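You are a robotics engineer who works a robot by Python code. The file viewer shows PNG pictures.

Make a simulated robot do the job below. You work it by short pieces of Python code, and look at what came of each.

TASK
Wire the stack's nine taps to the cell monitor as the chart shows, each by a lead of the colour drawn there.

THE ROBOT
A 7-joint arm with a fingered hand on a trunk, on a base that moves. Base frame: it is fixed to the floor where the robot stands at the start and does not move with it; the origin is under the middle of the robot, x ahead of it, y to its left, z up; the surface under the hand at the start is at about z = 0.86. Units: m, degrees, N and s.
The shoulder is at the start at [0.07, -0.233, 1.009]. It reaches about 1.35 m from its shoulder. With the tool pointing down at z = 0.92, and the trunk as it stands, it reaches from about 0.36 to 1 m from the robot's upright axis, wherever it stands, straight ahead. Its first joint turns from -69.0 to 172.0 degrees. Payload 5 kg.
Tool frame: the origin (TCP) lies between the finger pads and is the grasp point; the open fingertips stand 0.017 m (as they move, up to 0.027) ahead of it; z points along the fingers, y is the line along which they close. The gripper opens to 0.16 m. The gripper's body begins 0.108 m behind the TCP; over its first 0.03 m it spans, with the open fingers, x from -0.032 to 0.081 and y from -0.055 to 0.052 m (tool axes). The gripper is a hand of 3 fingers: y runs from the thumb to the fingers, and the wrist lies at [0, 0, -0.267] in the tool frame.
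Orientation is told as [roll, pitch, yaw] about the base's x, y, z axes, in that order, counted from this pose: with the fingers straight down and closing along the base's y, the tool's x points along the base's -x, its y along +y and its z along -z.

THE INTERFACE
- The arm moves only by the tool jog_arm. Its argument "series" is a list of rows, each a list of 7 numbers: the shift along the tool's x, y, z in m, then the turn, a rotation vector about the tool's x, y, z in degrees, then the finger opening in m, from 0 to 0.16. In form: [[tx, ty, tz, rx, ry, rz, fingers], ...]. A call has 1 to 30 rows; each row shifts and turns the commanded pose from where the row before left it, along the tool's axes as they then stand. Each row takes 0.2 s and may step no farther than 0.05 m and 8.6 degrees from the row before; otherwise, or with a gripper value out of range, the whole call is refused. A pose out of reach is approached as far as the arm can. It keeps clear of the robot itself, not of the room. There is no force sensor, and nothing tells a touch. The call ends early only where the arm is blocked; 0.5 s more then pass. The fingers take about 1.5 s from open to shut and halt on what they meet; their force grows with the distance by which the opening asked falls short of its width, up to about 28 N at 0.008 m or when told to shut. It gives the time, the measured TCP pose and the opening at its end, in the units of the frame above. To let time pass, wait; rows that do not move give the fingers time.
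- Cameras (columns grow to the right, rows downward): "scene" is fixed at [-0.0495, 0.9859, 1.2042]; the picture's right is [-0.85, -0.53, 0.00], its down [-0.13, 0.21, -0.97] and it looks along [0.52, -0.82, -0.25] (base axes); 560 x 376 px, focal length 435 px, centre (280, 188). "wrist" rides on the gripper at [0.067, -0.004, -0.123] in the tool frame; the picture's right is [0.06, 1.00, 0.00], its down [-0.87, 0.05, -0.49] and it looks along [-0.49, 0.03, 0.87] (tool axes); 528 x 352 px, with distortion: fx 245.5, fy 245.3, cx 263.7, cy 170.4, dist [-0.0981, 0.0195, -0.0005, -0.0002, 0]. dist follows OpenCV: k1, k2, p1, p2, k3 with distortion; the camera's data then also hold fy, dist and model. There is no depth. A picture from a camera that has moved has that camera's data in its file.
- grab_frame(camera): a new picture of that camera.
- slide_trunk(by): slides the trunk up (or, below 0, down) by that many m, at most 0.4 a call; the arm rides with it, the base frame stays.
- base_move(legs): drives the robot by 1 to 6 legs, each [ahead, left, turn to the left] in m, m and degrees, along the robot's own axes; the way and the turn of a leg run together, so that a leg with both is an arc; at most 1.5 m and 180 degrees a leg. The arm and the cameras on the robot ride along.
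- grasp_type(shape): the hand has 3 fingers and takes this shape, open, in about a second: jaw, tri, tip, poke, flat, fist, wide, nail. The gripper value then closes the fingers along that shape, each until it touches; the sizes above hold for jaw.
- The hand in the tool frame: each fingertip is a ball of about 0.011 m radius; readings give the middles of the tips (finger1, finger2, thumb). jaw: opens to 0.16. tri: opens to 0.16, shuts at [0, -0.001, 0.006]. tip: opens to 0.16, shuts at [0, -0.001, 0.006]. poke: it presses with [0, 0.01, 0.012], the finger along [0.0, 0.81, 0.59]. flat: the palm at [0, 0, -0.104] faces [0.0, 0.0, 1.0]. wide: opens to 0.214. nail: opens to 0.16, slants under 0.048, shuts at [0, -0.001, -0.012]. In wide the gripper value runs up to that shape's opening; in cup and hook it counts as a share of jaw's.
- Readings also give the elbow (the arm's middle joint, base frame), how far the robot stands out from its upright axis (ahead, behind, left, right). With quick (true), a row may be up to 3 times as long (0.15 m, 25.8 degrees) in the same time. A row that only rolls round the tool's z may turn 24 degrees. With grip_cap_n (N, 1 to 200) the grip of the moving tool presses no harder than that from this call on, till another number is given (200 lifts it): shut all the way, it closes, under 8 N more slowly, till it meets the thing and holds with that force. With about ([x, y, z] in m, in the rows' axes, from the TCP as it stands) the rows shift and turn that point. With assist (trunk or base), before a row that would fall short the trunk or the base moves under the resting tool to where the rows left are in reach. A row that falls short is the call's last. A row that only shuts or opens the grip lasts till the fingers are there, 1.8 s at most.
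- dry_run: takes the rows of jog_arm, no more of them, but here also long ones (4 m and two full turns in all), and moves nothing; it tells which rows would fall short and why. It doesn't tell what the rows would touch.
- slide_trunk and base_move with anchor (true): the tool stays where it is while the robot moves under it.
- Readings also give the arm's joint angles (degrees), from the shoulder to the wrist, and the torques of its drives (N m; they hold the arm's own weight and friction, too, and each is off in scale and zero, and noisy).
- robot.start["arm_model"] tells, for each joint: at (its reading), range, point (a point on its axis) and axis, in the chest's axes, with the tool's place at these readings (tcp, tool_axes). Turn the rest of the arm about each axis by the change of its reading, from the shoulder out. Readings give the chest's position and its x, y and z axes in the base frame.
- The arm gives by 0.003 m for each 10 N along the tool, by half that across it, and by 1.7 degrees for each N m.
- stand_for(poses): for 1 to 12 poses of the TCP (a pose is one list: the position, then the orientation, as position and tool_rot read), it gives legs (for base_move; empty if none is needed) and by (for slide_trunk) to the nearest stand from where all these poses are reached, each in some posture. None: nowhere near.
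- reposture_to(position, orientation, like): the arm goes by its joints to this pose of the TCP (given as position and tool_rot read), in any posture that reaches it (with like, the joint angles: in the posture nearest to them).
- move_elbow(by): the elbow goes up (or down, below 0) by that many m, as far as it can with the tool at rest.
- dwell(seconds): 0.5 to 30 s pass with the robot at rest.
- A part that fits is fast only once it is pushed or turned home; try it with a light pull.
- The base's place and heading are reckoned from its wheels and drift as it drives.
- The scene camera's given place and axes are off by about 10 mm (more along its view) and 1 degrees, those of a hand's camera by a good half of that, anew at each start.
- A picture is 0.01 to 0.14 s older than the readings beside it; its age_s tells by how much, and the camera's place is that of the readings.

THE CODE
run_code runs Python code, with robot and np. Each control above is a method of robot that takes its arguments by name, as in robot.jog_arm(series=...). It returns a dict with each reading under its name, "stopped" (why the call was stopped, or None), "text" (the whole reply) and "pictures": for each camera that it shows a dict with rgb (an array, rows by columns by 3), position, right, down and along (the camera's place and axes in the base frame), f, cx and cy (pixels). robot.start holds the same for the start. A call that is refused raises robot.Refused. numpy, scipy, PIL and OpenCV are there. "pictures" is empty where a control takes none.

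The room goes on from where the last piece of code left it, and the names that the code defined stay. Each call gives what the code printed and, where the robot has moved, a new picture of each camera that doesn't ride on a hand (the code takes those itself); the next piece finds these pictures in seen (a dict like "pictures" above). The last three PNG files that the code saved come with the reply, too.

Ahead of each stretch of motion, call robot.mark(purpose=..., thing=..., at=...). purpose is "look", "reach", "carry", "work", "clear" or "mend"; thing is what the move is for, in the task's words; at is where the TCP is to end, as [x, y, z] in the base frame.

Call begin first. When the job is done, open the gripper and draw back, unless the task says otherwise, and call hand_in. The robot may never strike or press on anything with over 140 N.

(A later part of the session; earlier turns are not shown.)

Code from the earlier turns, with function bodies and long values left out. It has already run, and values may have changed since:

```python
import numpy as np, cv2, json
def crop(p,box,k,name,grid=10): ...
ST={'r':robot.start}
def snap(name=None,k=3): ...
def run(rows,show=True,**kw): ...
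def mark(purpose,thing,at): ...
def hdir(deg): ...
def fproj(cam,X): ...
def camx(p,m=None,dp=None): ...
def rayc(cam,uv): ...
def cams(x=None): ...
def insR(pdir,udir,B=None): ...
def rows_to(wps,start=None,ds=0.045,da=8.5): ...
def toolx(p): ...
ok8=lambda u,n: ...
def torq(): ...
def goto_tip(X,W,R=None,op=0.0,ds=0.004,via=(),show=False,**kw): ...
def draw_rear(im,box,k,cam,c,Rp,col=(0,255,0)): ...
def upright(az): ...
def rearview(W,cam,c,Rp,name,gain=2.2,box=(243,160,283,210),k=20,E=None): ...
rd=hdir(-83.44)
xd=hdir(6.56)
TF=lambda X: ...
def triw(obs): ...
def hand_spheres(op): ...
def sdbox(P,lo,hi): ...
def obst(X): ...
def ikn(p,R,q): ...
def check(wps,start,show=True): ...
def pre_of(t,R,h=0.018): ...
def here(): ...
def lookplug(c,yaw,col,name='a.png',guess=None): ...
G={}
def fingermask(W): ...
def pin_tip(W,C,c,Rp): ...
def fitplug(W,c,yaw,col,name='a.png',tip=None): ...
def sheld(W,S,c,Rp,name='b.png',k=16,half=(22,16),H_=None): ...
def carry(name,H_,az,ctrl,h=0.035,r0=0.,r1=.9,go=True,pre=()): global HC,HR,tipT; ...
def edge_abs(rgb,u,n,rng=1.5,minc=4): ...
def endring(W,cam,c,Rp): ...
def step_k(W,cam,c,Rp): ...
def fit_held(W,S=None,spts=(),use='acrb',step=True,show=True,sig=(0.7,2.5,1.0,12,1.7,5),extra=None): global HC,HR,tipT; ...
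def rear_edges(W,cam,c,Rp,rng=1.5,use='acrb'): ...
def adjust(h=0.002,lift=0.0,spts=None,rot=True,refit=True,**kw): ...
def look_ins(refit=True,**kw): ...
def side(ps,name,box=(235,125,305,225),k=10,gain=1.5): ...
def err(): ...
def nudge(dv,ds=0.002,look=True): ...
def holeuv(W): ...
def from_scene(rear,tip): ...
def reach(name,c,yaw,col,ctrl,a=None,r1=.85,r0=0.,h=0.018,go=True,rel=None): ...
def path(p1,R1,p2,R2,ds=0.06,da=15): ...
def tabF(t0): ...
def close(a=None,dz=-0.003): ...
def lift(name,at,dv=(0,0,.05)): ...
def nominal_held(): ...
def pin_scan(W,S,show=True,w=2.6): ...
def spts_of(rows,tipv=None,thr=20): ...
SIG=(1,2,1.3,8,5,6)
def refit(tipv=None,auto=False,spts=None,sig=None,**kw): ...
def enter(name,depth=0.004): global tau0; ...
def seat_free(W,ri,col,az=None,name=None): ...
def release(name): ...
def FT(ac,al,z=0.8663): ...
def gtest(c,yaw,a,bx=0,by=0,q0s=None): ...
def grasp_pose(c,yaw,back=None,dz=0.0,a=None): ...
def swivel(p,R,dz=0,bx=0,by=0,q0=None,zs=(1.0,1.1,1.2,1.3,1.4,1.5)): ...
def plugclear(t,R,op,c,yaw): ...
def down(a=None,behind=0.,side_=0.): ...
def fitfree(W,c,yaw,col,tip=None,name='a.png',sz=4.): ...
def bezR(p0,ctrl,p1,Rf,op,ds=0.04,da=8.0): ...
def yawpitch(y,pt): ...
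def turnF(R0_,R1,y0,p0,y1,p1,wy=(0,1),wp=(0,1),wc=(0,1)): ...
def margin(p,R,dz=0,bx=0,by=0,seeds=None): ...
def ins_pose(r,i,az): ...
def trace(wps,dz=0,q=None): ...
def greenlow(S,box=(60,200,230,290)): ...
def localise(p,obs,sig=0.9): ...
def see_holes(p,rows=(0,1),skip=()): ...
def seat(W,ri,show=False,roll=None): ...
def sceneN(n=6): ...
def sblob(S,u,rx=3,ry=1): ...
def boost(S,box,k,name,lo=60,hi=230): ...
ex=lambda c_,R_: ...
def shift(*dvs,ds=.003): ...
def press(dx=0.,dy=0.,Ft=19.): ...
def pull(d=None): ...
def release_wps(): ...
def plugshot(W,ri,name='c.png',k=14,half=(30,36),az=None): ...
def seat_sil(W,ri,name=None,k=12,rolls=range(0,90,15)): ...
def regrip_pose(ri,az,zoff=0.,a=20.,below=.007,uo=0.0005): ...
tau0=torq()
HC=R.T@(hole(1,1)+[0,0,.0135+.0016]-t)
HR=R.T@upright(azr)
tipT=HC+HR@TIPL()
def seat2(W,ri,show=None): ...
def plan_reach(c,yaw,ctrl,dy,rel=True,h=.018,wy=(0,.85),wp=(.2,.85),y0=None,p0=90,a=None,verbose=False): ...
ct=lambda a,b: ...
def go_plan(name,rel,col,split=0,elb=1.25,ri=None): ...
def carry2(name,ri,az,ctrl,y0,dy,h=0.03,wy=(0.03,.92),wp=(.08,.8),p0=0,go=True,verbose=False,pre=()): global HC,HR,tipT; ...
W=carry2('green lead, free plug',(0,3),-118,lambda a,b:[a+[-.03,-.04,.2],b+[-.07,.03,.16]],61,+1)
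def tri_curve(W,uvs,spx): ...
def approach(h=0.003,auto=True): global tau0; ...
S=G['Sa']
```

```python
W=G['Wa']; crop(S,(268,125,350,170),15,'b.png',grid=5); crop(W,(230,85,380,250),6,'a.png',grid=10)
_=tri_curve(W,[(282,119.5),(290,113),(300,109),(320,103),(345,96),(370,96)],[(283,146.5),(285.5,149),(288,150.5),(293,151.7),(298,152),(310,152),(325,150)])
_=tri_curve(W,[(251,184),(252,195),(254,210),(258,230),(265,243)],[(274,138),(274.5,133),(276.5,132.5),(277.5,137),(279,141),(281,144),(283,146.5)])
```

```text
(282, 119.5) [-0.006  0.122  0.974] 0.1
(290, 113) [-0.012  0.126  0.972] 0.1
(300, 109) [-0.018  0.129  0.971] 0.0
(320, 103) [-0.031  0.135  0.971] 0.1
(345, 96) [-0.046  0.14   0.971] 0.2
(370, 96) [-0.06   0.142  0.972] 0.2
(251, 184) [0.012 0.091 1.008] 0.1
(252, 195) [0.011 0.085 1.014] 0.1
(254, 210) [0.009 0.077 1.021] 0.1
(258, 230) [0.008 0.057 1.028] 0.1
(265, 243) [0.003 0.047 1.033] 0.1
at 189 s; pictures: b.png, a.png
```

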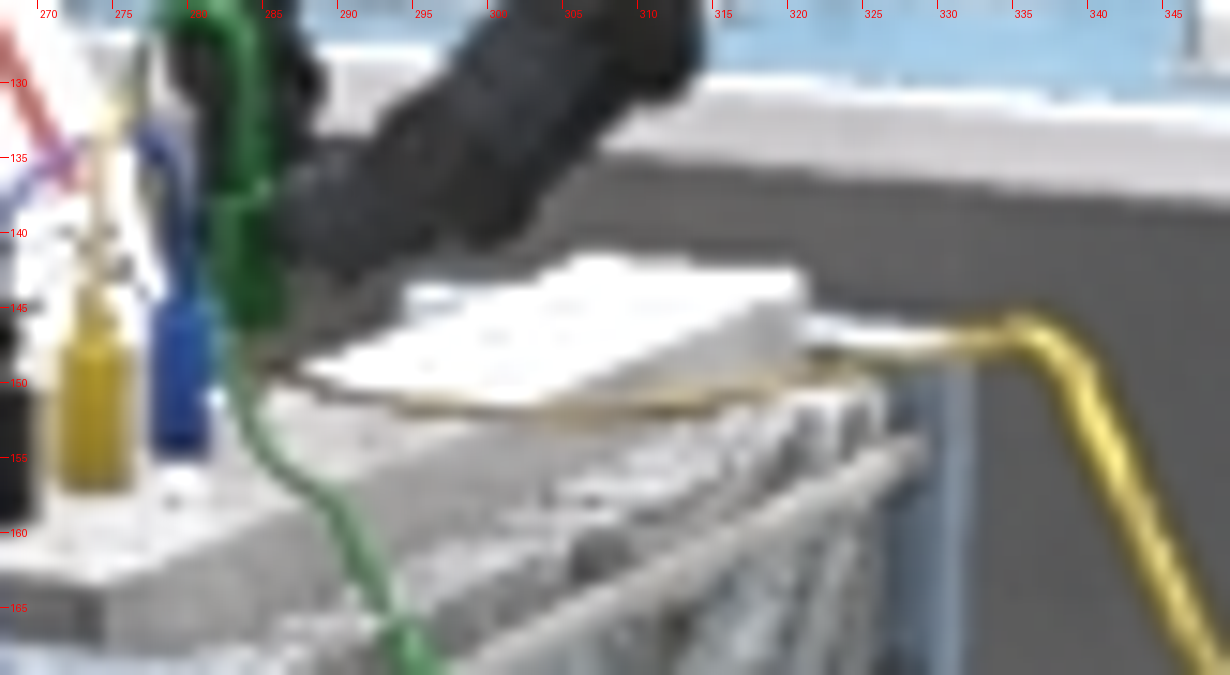

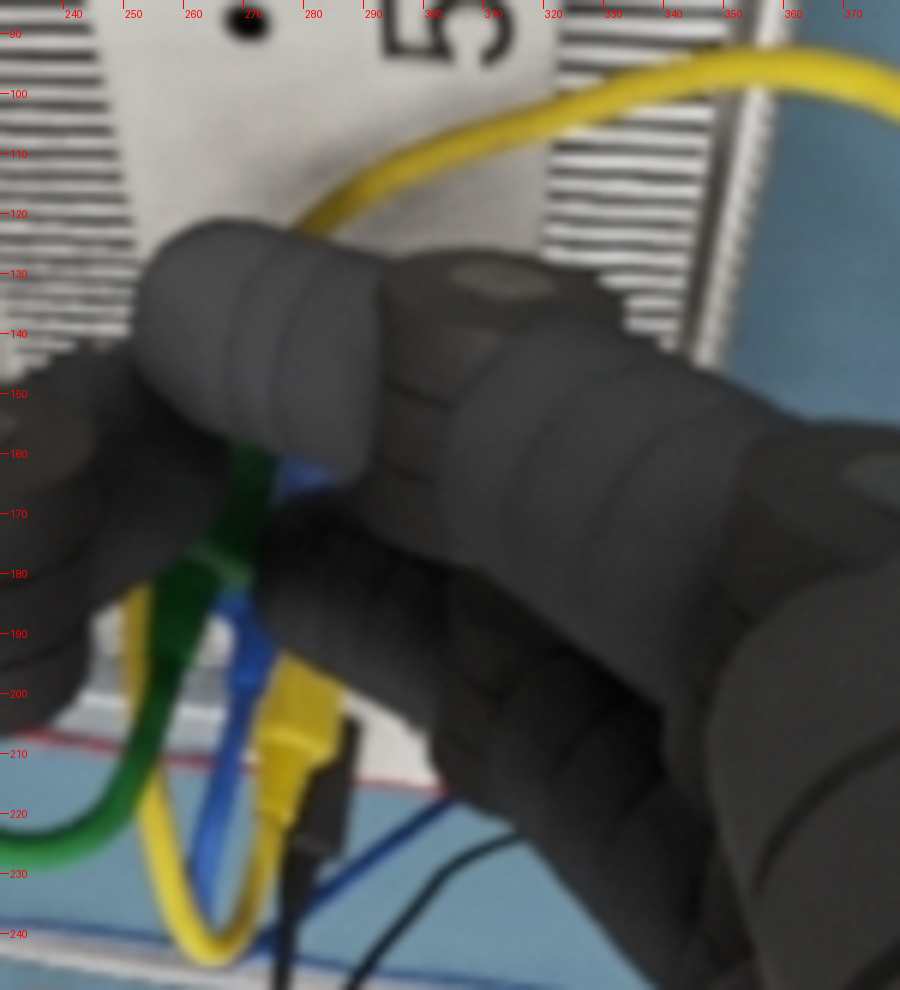

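```python
t,R=here(); e=err(); side_=-xd*.011-rd*.001
mark('mend','green lead, yellow cable under the plug at tap 4',t+side_)
p1=t+[0,0,.028]+side_-np.r_[e[:2],0]; run(rows_to([(t+[0,0,.02],R,0.,.012),(p1,R,0.,.012)],start=(t,R)),False); W=snap(); localise(W,see_holes(W)); S=sceneN(3)
crop(S,(268,115,350,170),15,'b.png',grid=5); crop(W,(230,65,380,250),6,'a.png',grid=10); print(TF((err()+G['H'])[None]))
```

```text
holes [(0, 3), (0, 4), (1, 2)] dp [-0.31 -0.69 -0.01  0.01  0.04 -0.05] res 0.5
[[-0.01    0.1047  1.0003]]
at 190 s; pictures: scene, b.png, a.png
```

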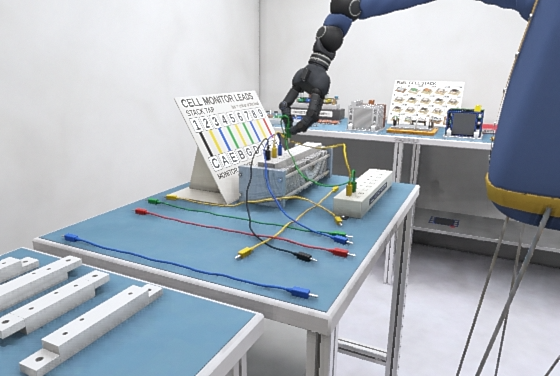

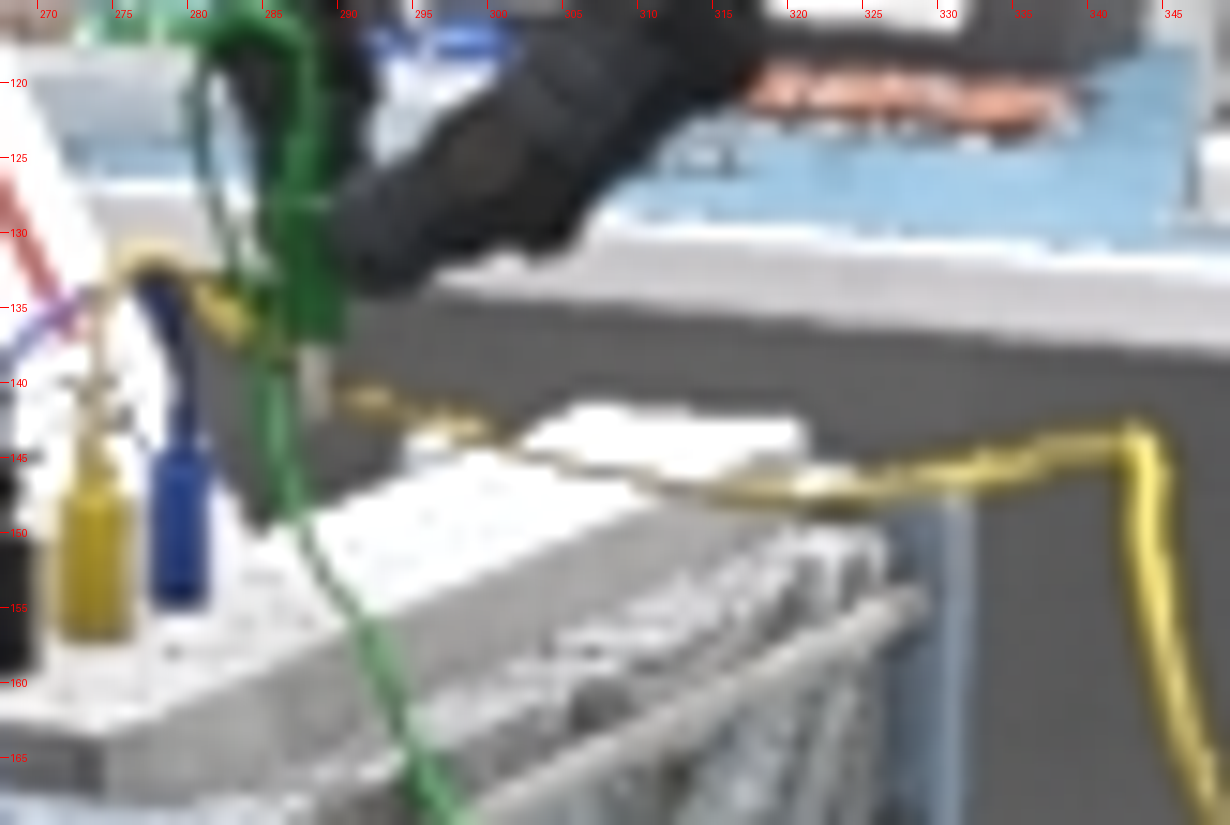

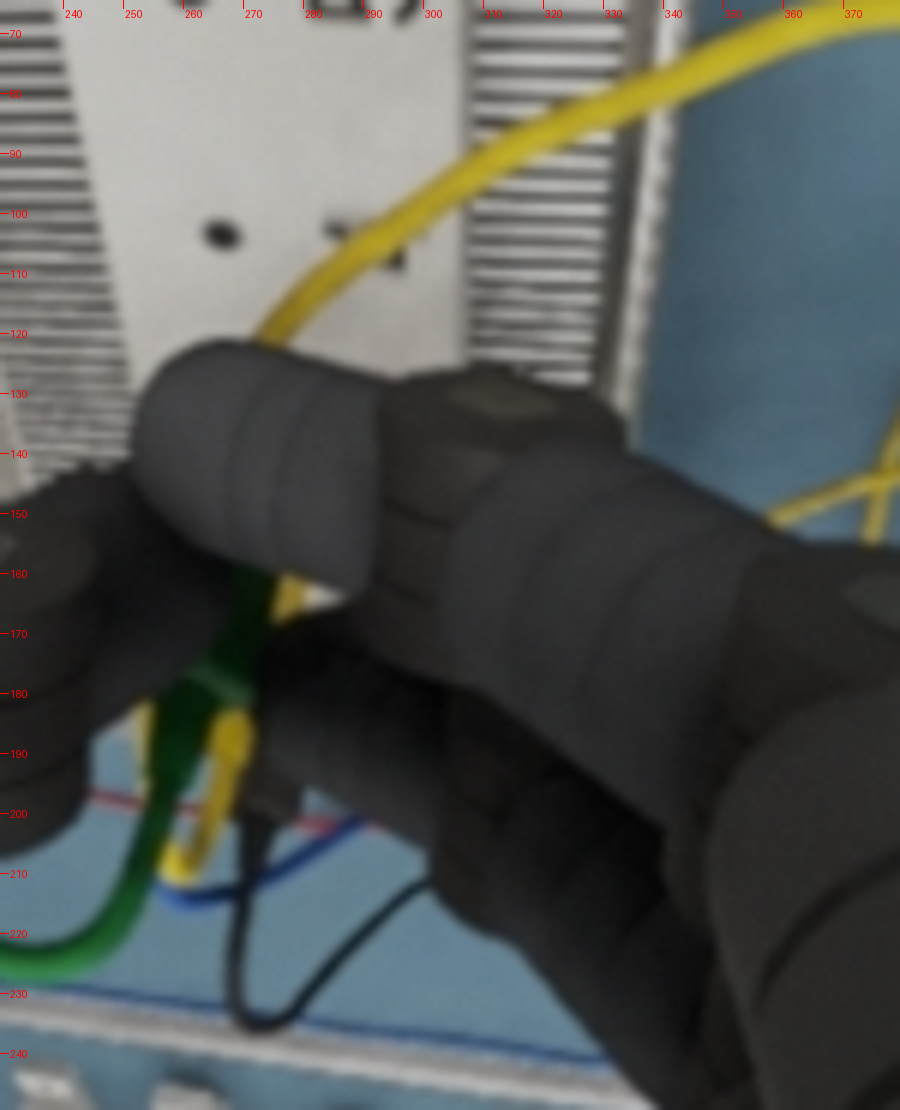

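```python
t,R=here(); X=err()+G['H']; tgt=FT(.004,.128,1.028)
run(rows_to([(t+[0,0,.022],R,0.,.012),(t+tgt-X,R,0.,.012)],start=(t,R)),False); W=snap(); localise(W,see_holes(W)); S=sceneN(3)
crop(S,(262,95,355,175),13,'b.png',grid=5); crop(W,(200,40,528,260),4,'a.png',grid=20); print(TF((err()+G['H'])[None]))
```

```text
holes [(0, 3), (0, 4), (0, 5), (1, 2), (1, 3)] dp [ 0.8   0.15 -1.25 -0.02 -0.03  0.03] res 0.6
[[0.0033 0.1269 1.0297]]
at 192 s; pictures: scene, b.png, a.png
```

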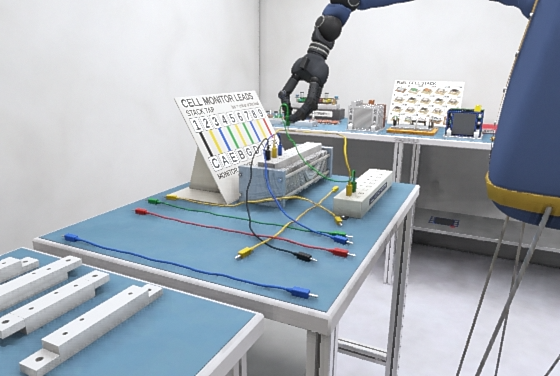

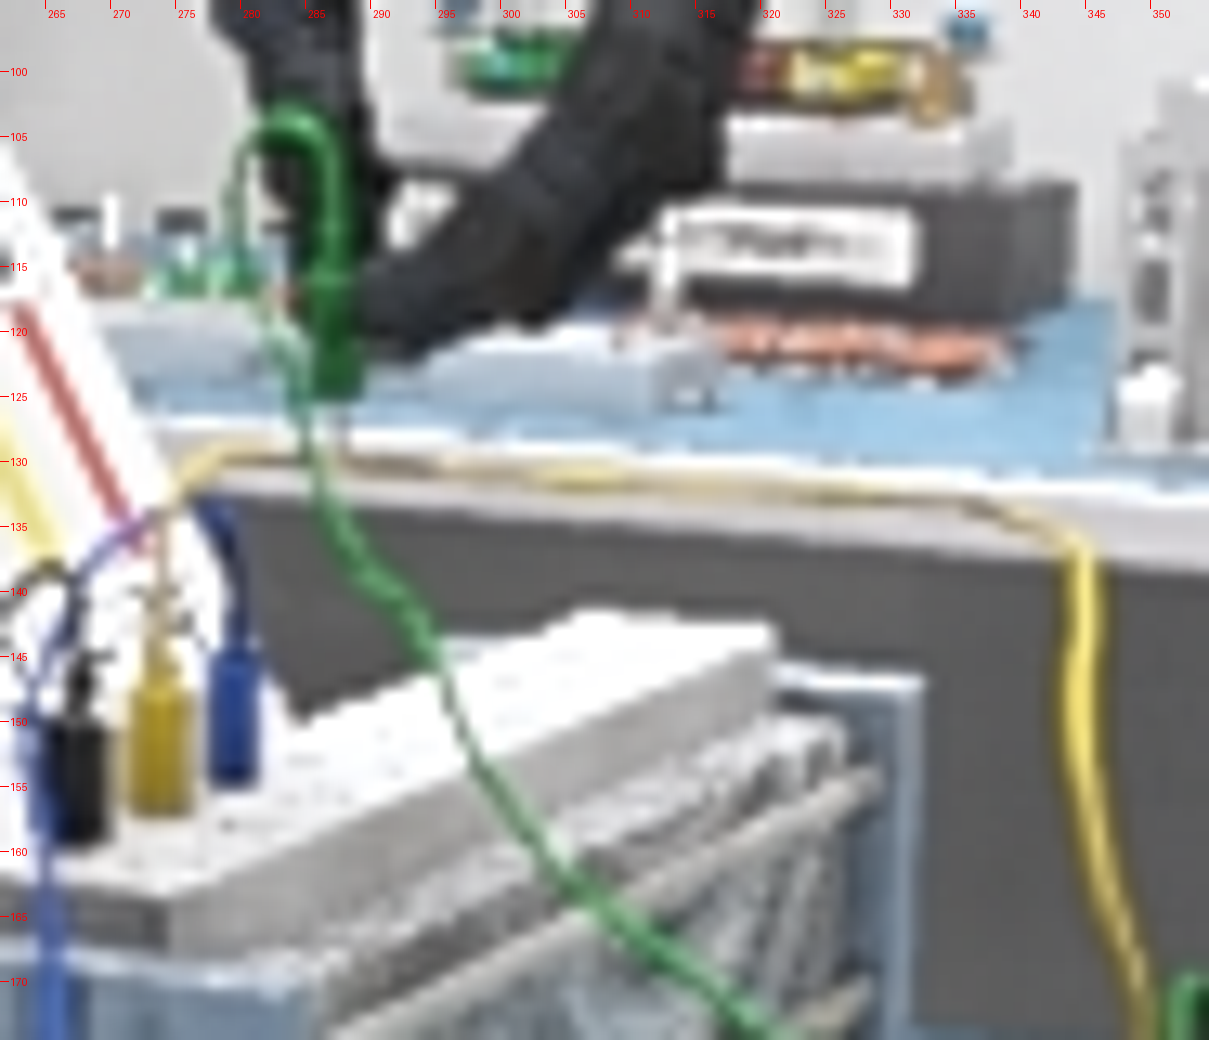

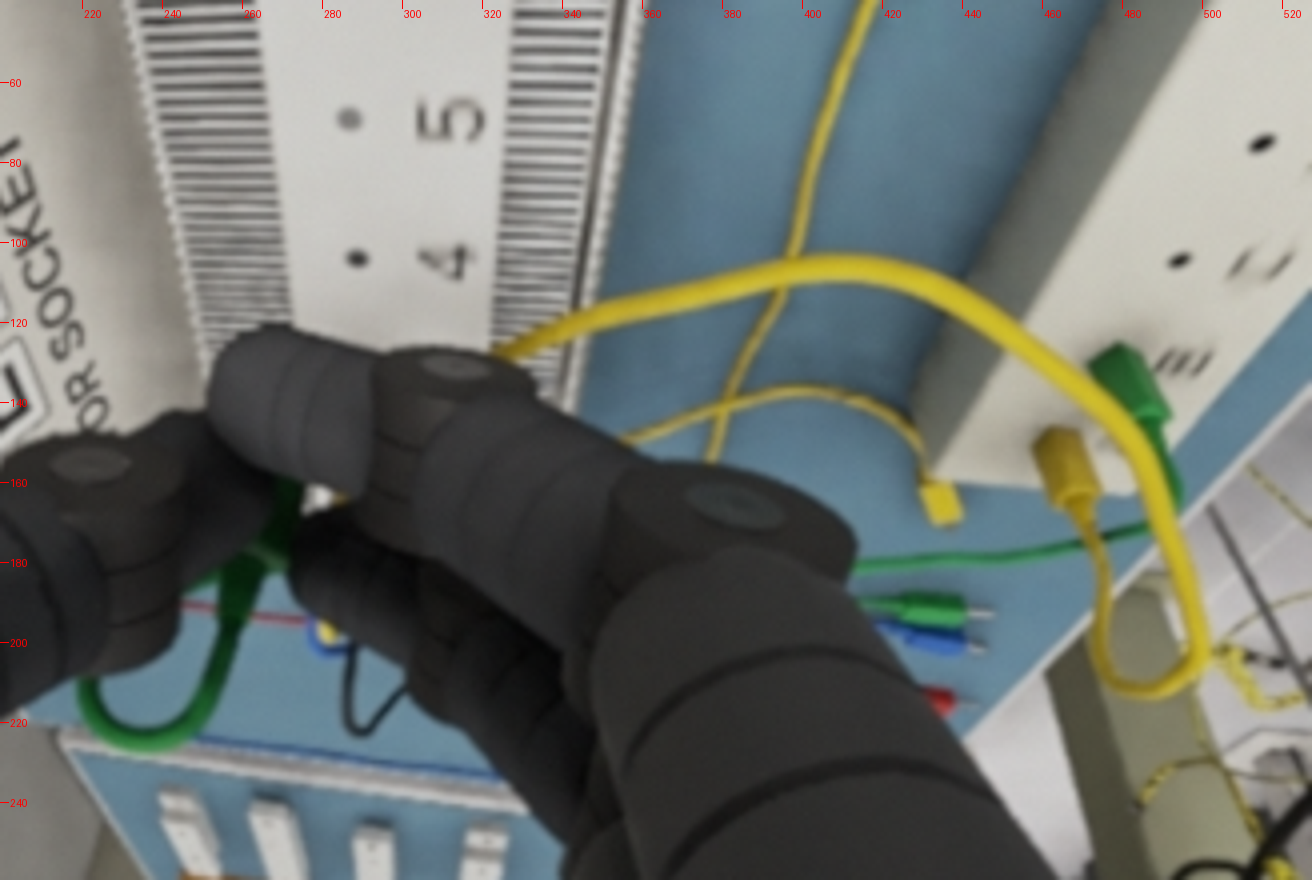

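```python
_=tri_curve(W,[(326,127.5),(345,120),(375,112),(410,106),(445,118),(480,145),(493,170),(499,200)],[(276,131),(279,129.5),(287,129.8),(295,130.5),(307,131.3),(320,132),(335,133),(342,135),(345,138),(345,150)])
print(fproj(camx(W),[FT(0,.07,1.035),FT(-.005,.09,1.033),FT(-.01,.11,1.03),FT(.003,.127,1.03)]).round())
crop(W,(255,140,325,215),14,'a.png',grid=5)
```

```text
(326, 127.5) [-0.035  0.136  1.03 ] 0.1
(345, 120) [-0.047  0.143  1.03 ] 0.2
(375, 112) [-0.064  0.15   1.028] 0.1
(410, 106) [-0.083  0.155  1.028] 0.1
(445, 118) [-0.105  0.149  1.03 ] 0.1
(480, 145) [-0.134  0.131  1.032] 0.1
(493, 170) [-0.154  0.11   1.034] 0.1
(499, 200) [-0.178  0.075  1.034] 0.0
[[281. 184.]
 [285. 169.]
 [291. 150.]
 [273. 134.]]
at 192 s; pictures: a.png
```

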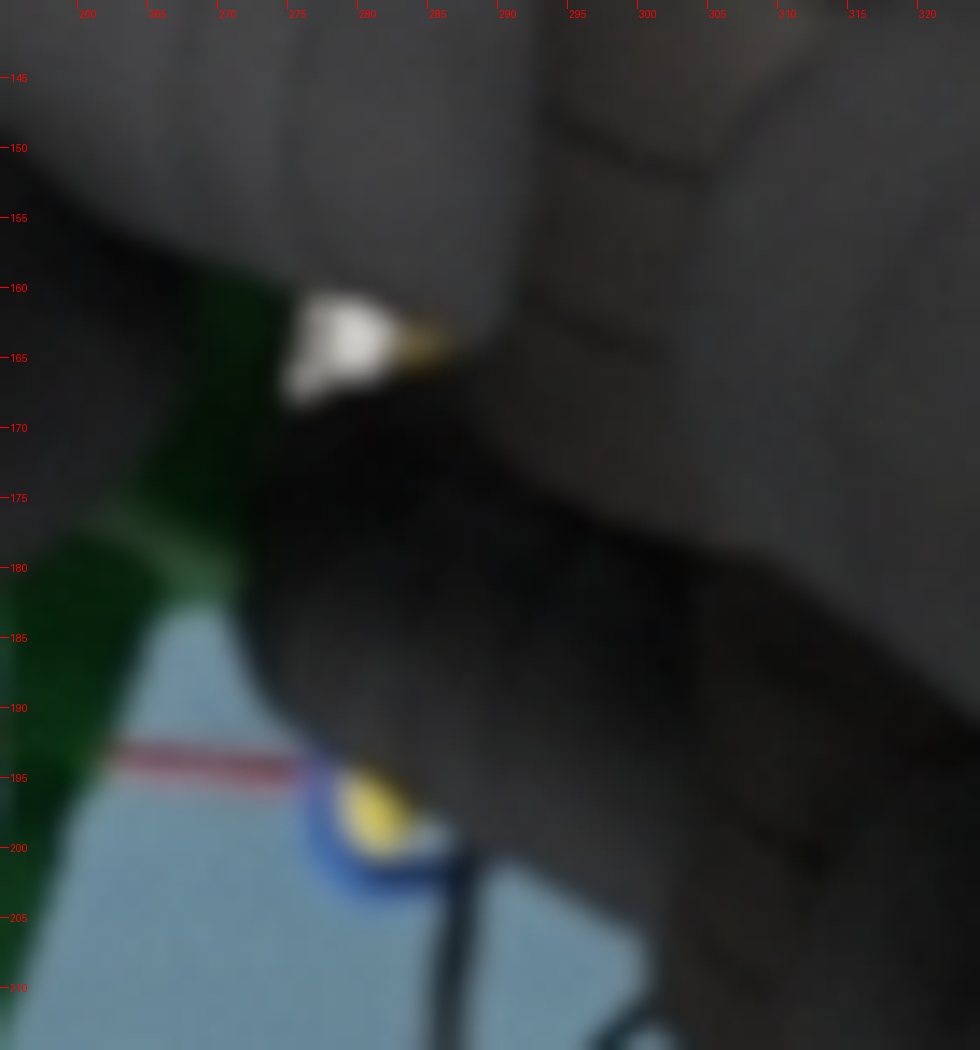

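```python
mark('carry','green lead, free plug',G['H']-here()[1]@tipT)
Ri=insR(HR[:,0],hdir(G['az'])); goto_tip(G['H']+[0,0,.003],W,R=Ri,ds=.012,via=[FT(.010,.116,1.003),FT(.008,.109,.980),FT(.004,.108,.974)])
tau0=torq(); W=snap(); localise(W,see_holes(W)); S=sceneN(4); G['Wa'],G['Sa']=W,S; print('tip-hole',(err()*1e3).round(2)); pin_scan(W,S)
sheld(W,S,HC,HR,half=(16,18),k=22,H_=G['H']); crop(W,(200,40,528,260),4,'a.png',grid=20); crop(S,(262,95,355,175),13,'c.png',grid=5)
```

```text
holes [(0, 4), (0, 5)] dp [ 0.71 -0.07  0.14 -0.   -0.    0.01] res 0.1
tip-hole [-0.63 -1.48  2.65]
pin rows v,u,dark,model: [(148, 284.98, 33, 285.46), (149, 285.34, 84, 285.45), (150, 286.0, 248, 285.44), (151, 286.45, 133, 285.43), (152, 287.2, 129, 285.42), (153, 285.01, 67, 285.41)]
scene tip [285.42 151.91] root [285.48 146.26]
at 194 s; pictures: scene, b.png, a.png, c.png
```

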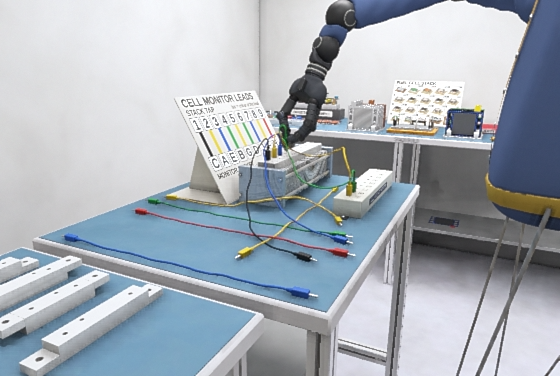

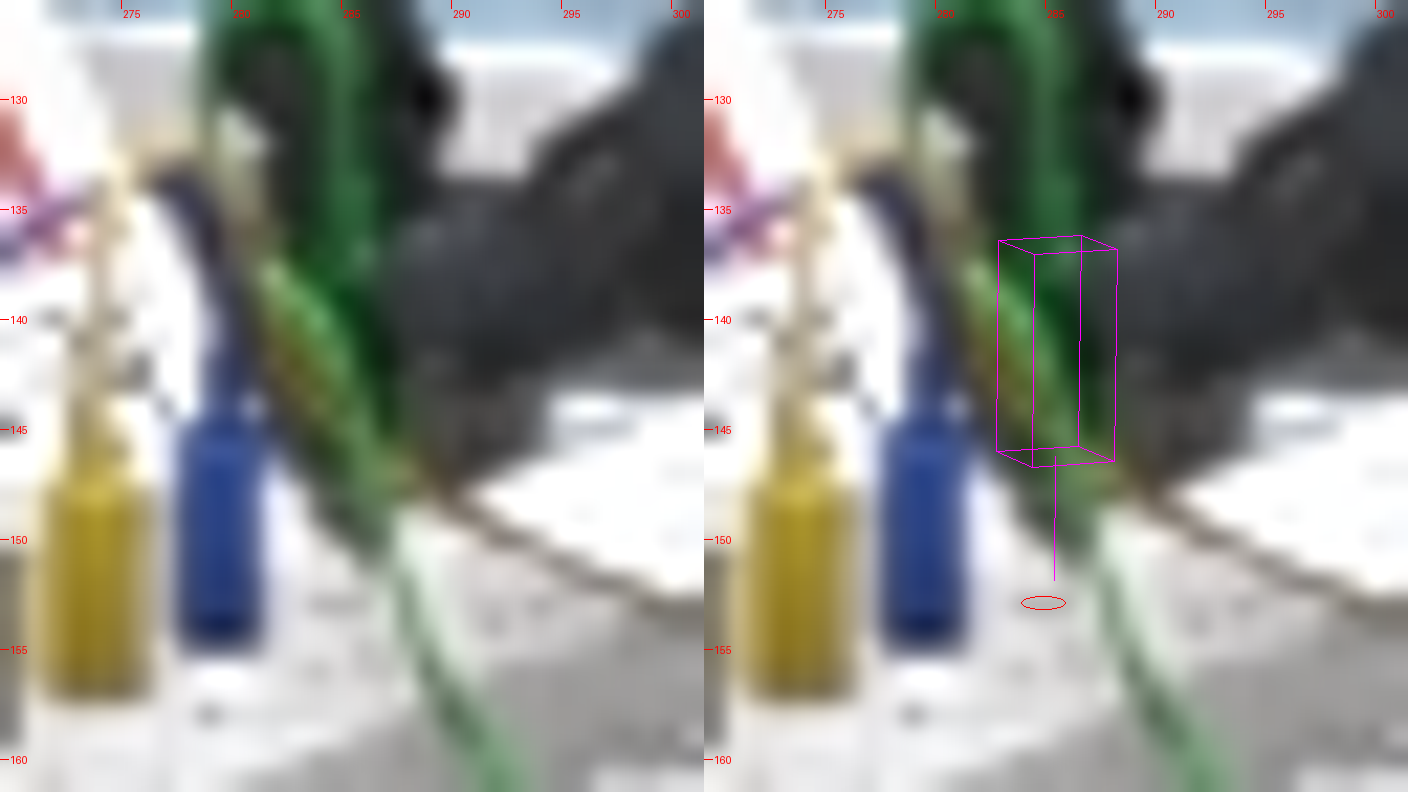

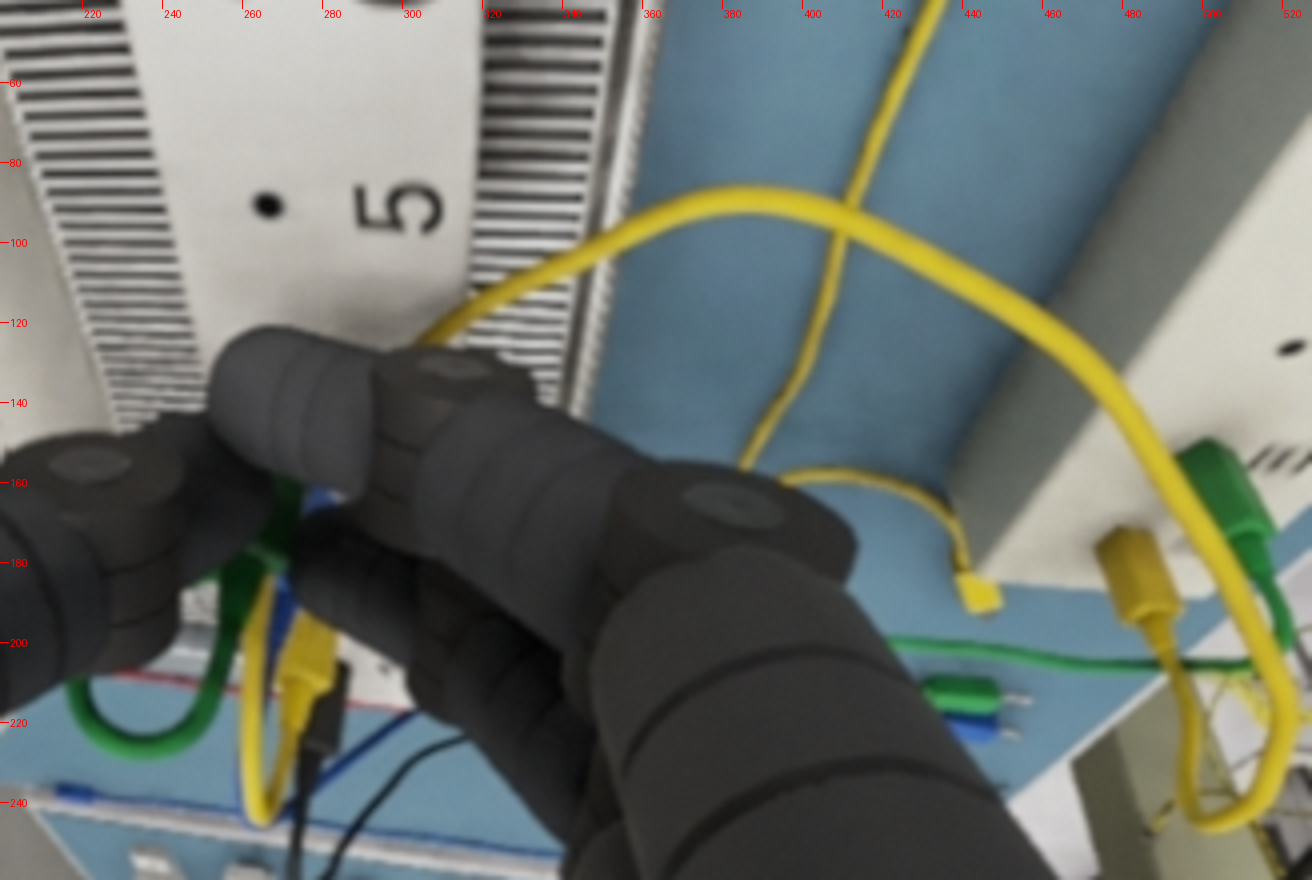

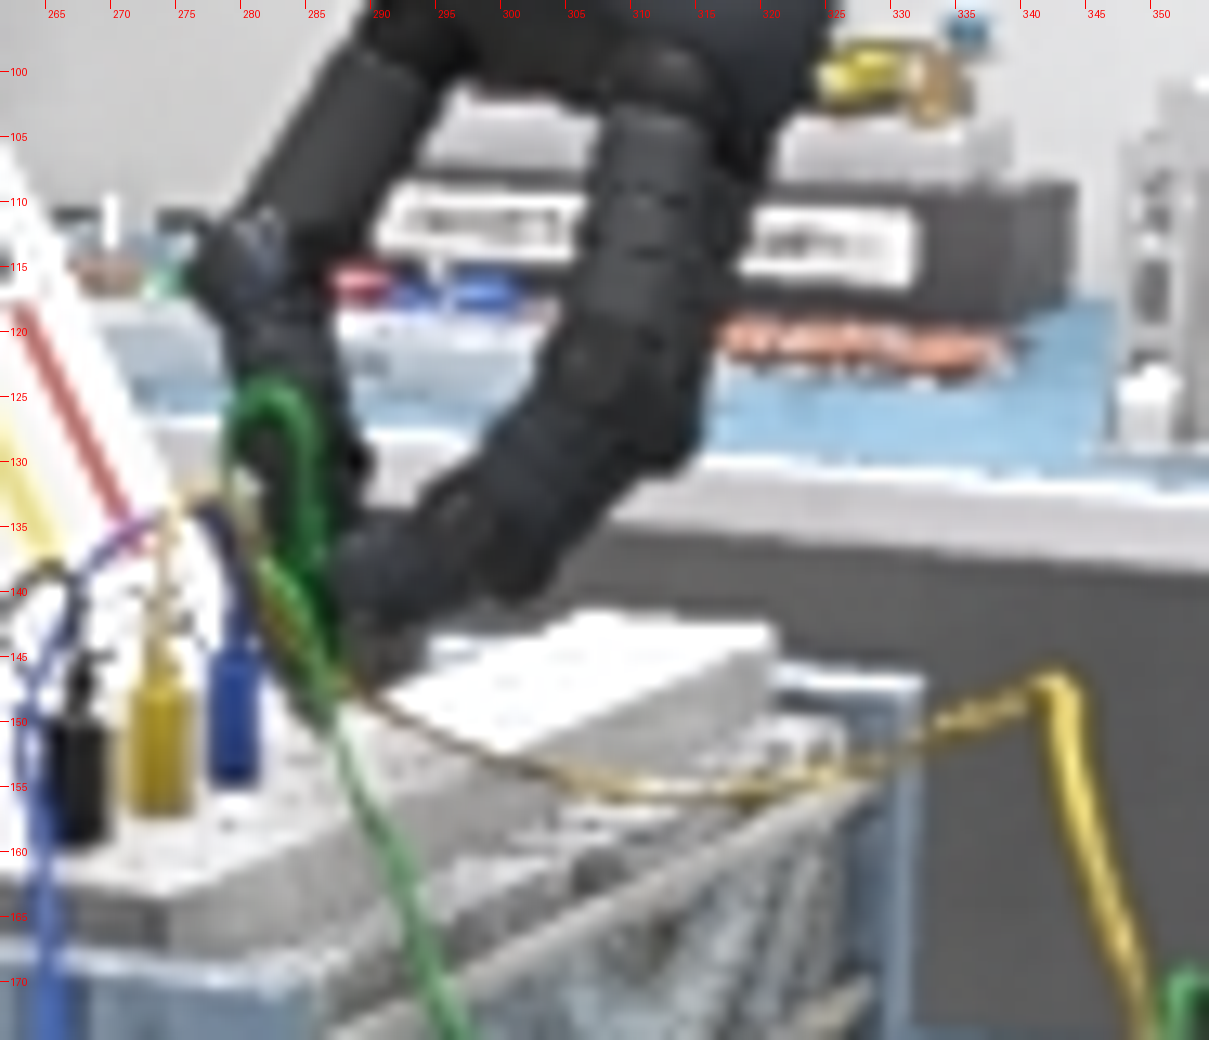

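```python
A=tri_curve(W,[(306,125),(312,120),(320,115),(335,108),(350,101)],[(287.5,147),(289,148),(291,149.3),(295,151.2),(300,153),(306,154.8),(315,155.7)])
B=tri_curve(W,[(264.5,186),(263,195),(262,205),(262,220),(263,235)],[(275,132.5),(278,132),(280,134.5),(281.5,139),(283,142),(285,144.5),(287.5,147)])
t,R=toolx(W); print('face',TF(np.array([t+R@(HC+HR@[.0135,a*.0057,b*.0057]) for a in(-1,1) for b in(-1,1)])).round(4)); print('tips',TF(t+np.array(ST['r']['fingertips'])@R.T).round(4))
boost(S,(274,130,300,160),36,'b.png',10,200); a=S['f32']; print((a[138:153,280:294,0]-a[138:153,280:294,2]).round().astype(int))
```

```text
(306, 125) [-0.025  0.121  0.975] 0.1
(312, 120) [-0.029  0.124  0.973] 0.1
(320, 115) [-0.034  0.127  0.971] 0.1
(335, 108) [-0.044  0.13   0.968] 0.1
(350, 101) [-0.053  0.134  0.965] 0.1
(264.5, 186) [0.    0.091 1.007] 0.1
(263, 195) [0.001 0.087 1.012] 0.0
(262, 205) [0.001 0.083 1.018] 0.1
(262, 220) [0.001 0.075 1.026] 0.1
(263, 235) [-0.     0.065  1.033] 0.1
face [[-0.0013  0.1011  0.9883]
 [-0.0088  0.1097  0.9884]
 [ 0.0072  0.1087  0.9884]
 [-0.0003  0.1172  0.9884]]
tips [[-0.0058  0.1357  1.0052]
 [-0.0155  0.1039  1.0096]
 [ 0.0057  0.1229  1.0127]]
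[[ -6  15  22   8  -6 -10  -9  -8  -7  -8  -8  -8  -8  -7]
 [-14  10  26  14  -4 -11 -10  -7  -6  -7  -8  -8  -8  -7]
 [-19   9  34  26   4  -8  -9  -6  -5  -6  -7  -7  -7  -7]
 [-26   3  36  40  19   0  -6  -5  -4  -4  -5  -6  -5  -5]
 [-36  -8  31  45  32  10  -3  -4  -1  -1  -2  -3  -3  -3]
 [-45 -19  18  40  38  18   2  -2   0   1   1   0   0  -2]
 [-56 -34   0  26  34  22   7   2   3   4   3   3   2   0]
 [-75 -54 -20   8  22  19  10   9  10   8   5   3   2   0]
 [-90 -68 -35  -6   9  12  12  19  25  18   9   4   2  -1]
 [-93 -69 -34  -8   4   6  11  23  33  28  16   8   2   0]
 [-90 -62 -27  -4   3   4   6  15  25  26  21  14   7   0]
 [-86 -58 -22  -2   4   4   4   6  10  15  18  18  13   7]
 [-84 -55 -21  -2   4   4   3   2   2   4  10  14  15  11]
 [-81 -54 -21  -3   3   4   4   2   0   0   4   8   9  10]
 [-77 -51 -21  -3   2   3   3   3   2   1   2   4   4   5]]
at 194 s; pictures: b.png
```

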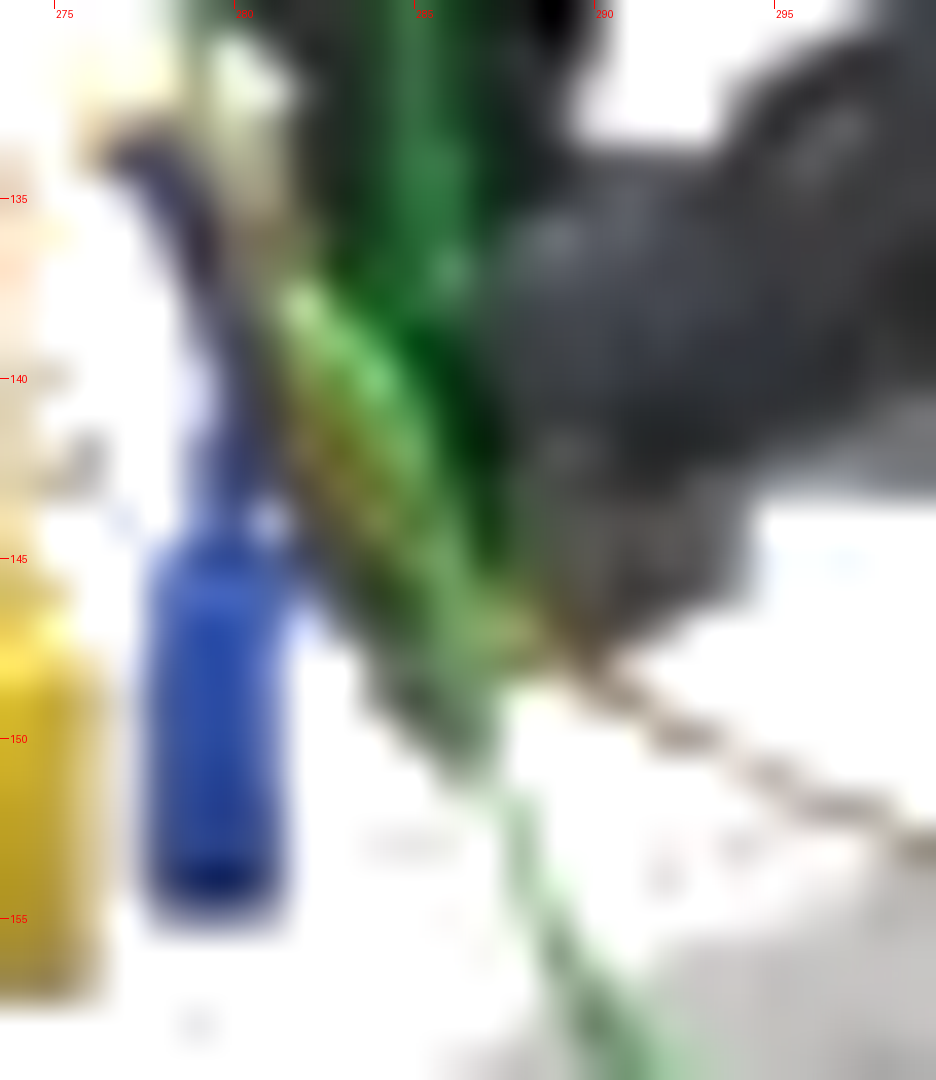

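```python
v=(xd*5.0-rd*0.5); W=shift([v[0],v[1],0],ds=.005); S=sceneN(4); G['Sa']=S; boost(S,(274,130,300,160),36,'a.png',10,200); pin_scan(W,S); crop(W,(230,65,380,250),6,'c.png',grid=10)
```

```text
holes [(0, 4), (0, 5)] dp [ 0.44  1.04  0.34  0.   -0.    0.  ] res 0.1
tip-hole [ 4.   -0.32  2.55] F [-0.6  0.2  0.3] tips y [ 0.0007  0.0149 -0.0095]
scene tip [283.8  151.83] root [283.85 146.19]
scene hole [284.94 152.89]
pin rows v,u,dark,model: [(148, 284.62, 75, 283.83), (149, 285.09, 37, 283.82), (150, 284.73, 68, 283.81), (151, 284.0, 68, 283.81), (152, 282.0, 0, 283.8), (153, 282.0, 0, 283.79)]
at 194 s; pictures: scene, b.png, a.png, c.png
```

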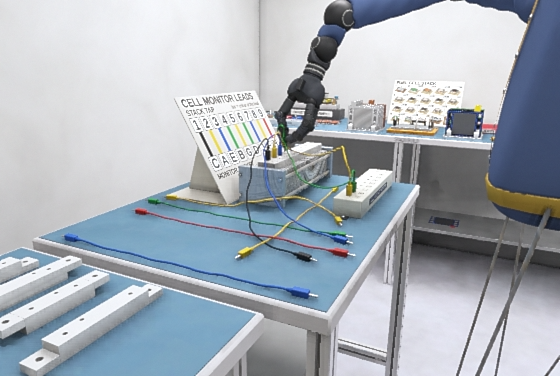

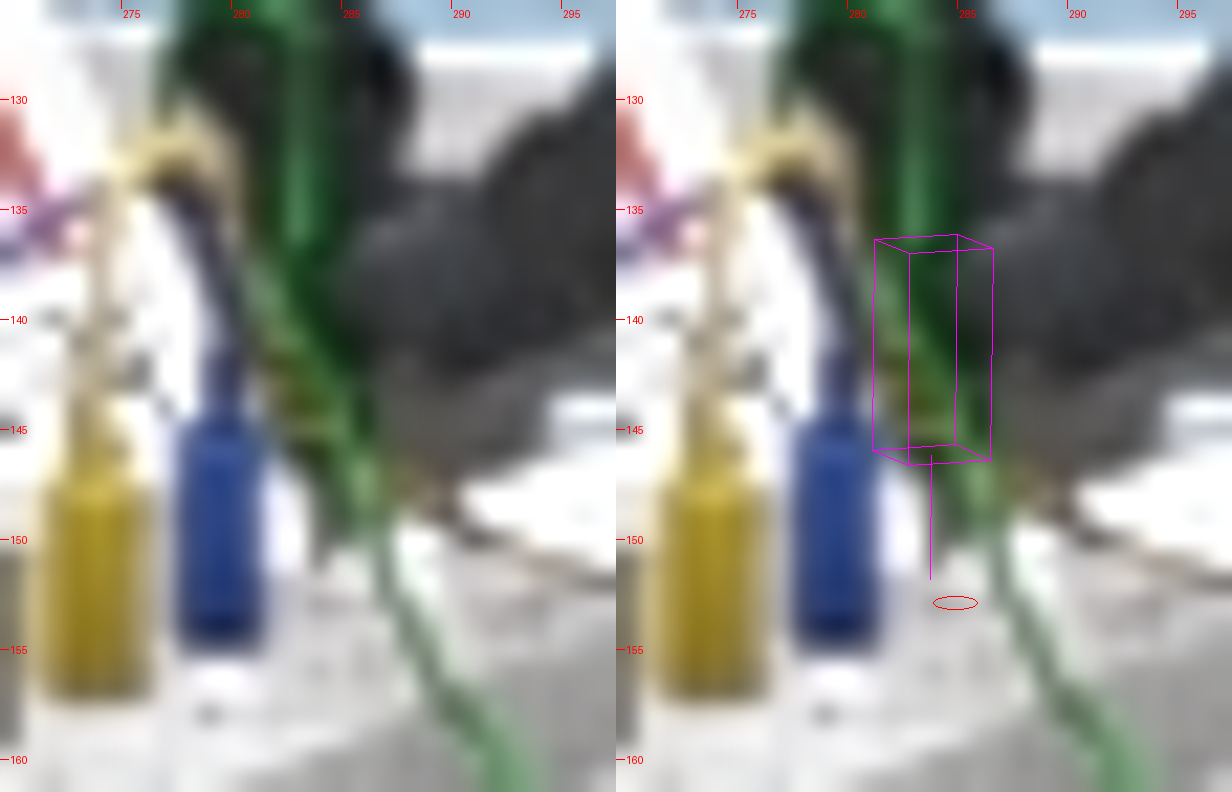

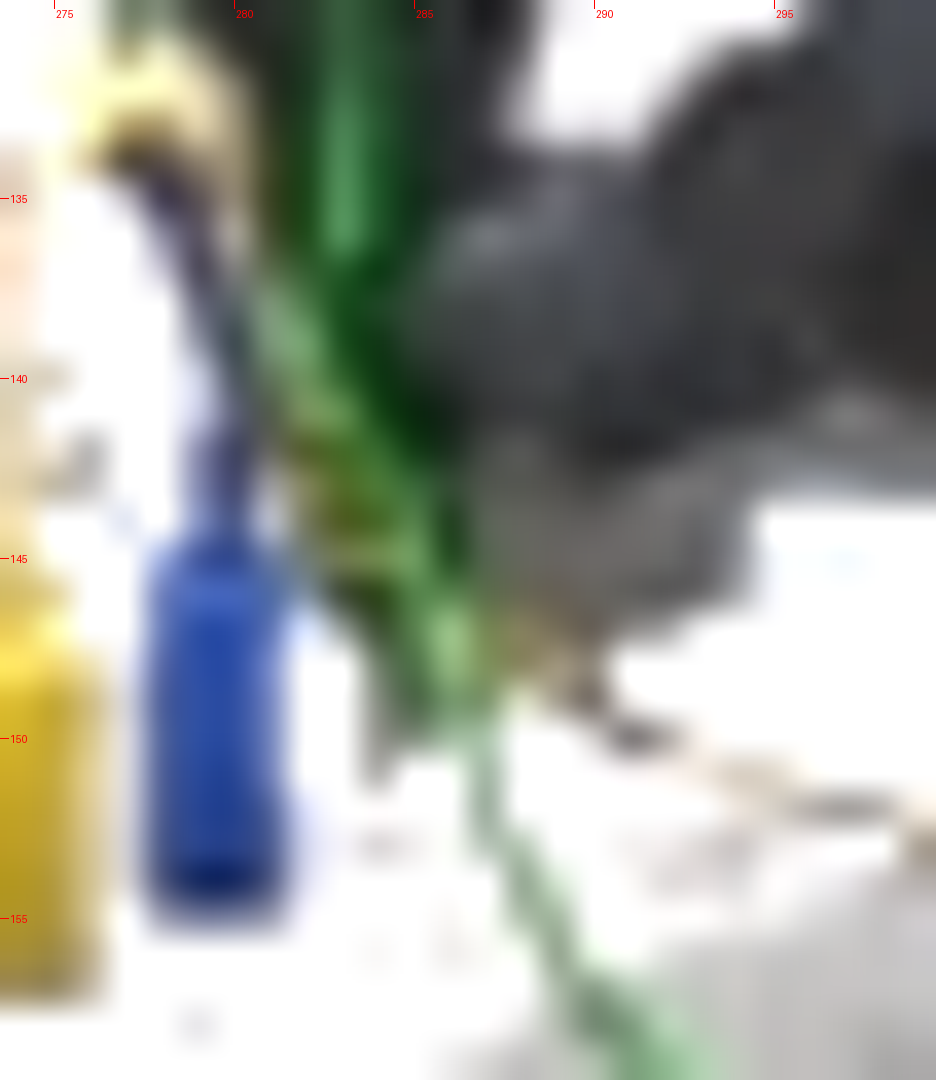

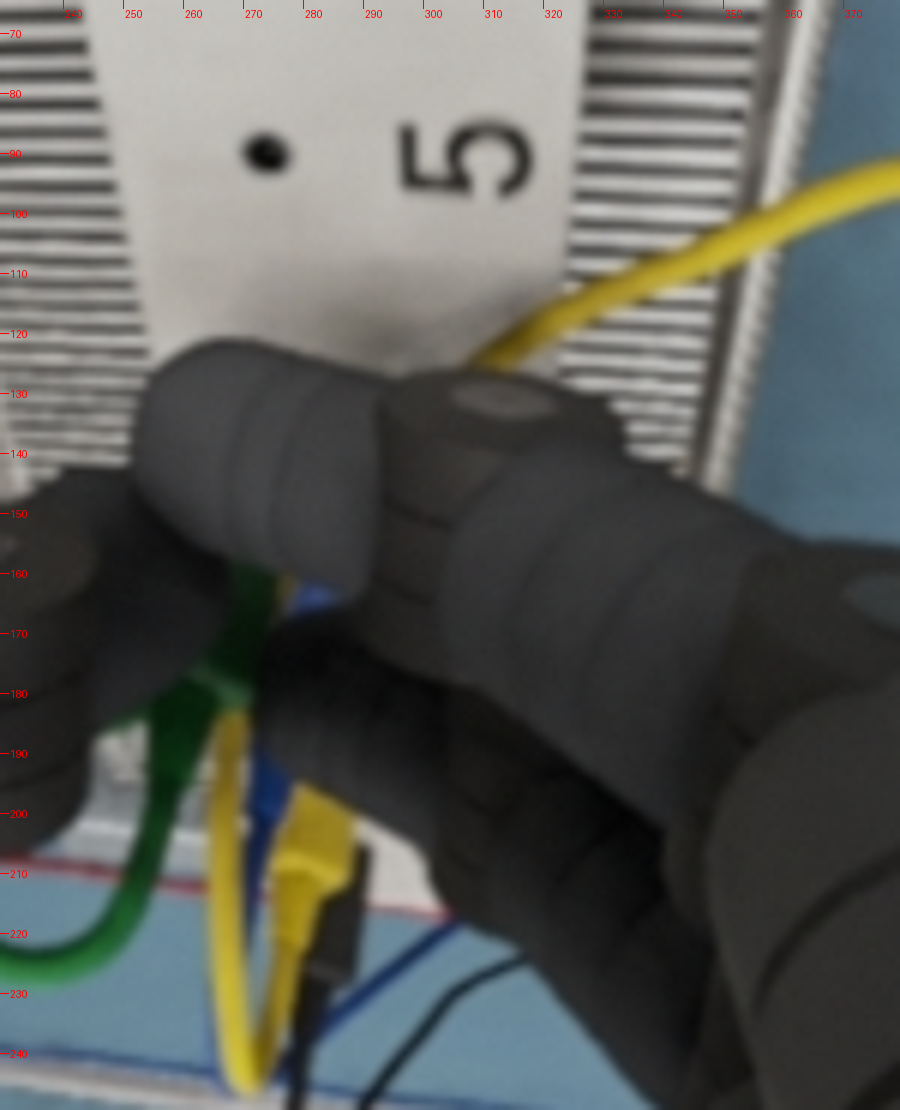

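```python
mark('work','green lead, plug into tap 4',here()[0]+[-.0035,.0006,-.0185]); tau0=torq()
W=shift([-3.5,0.6,-0.6],[0,0,-2.5],[0,0,-3.2],ds=.004); S=sceneN(3); boost(S,(274,130,300,160),36,'a.png',10,200)
```

```text
holes [(0, 4), (0, 5)] dp [ 0.54  0.57 -0.13  0.   -0.   -0.  ] res 0.2
tip-hole [ 1.   -0.42 -0.95] F [0.7 1.3 7. ] tips y [ 0.0007  0.0149 -0.0095]
scene tip [284.71 153.17] root [284.78 147.53]
scene hole [284.94 152.89]
at 195 s; pictures: scene, b.png, c.png, a.png
```

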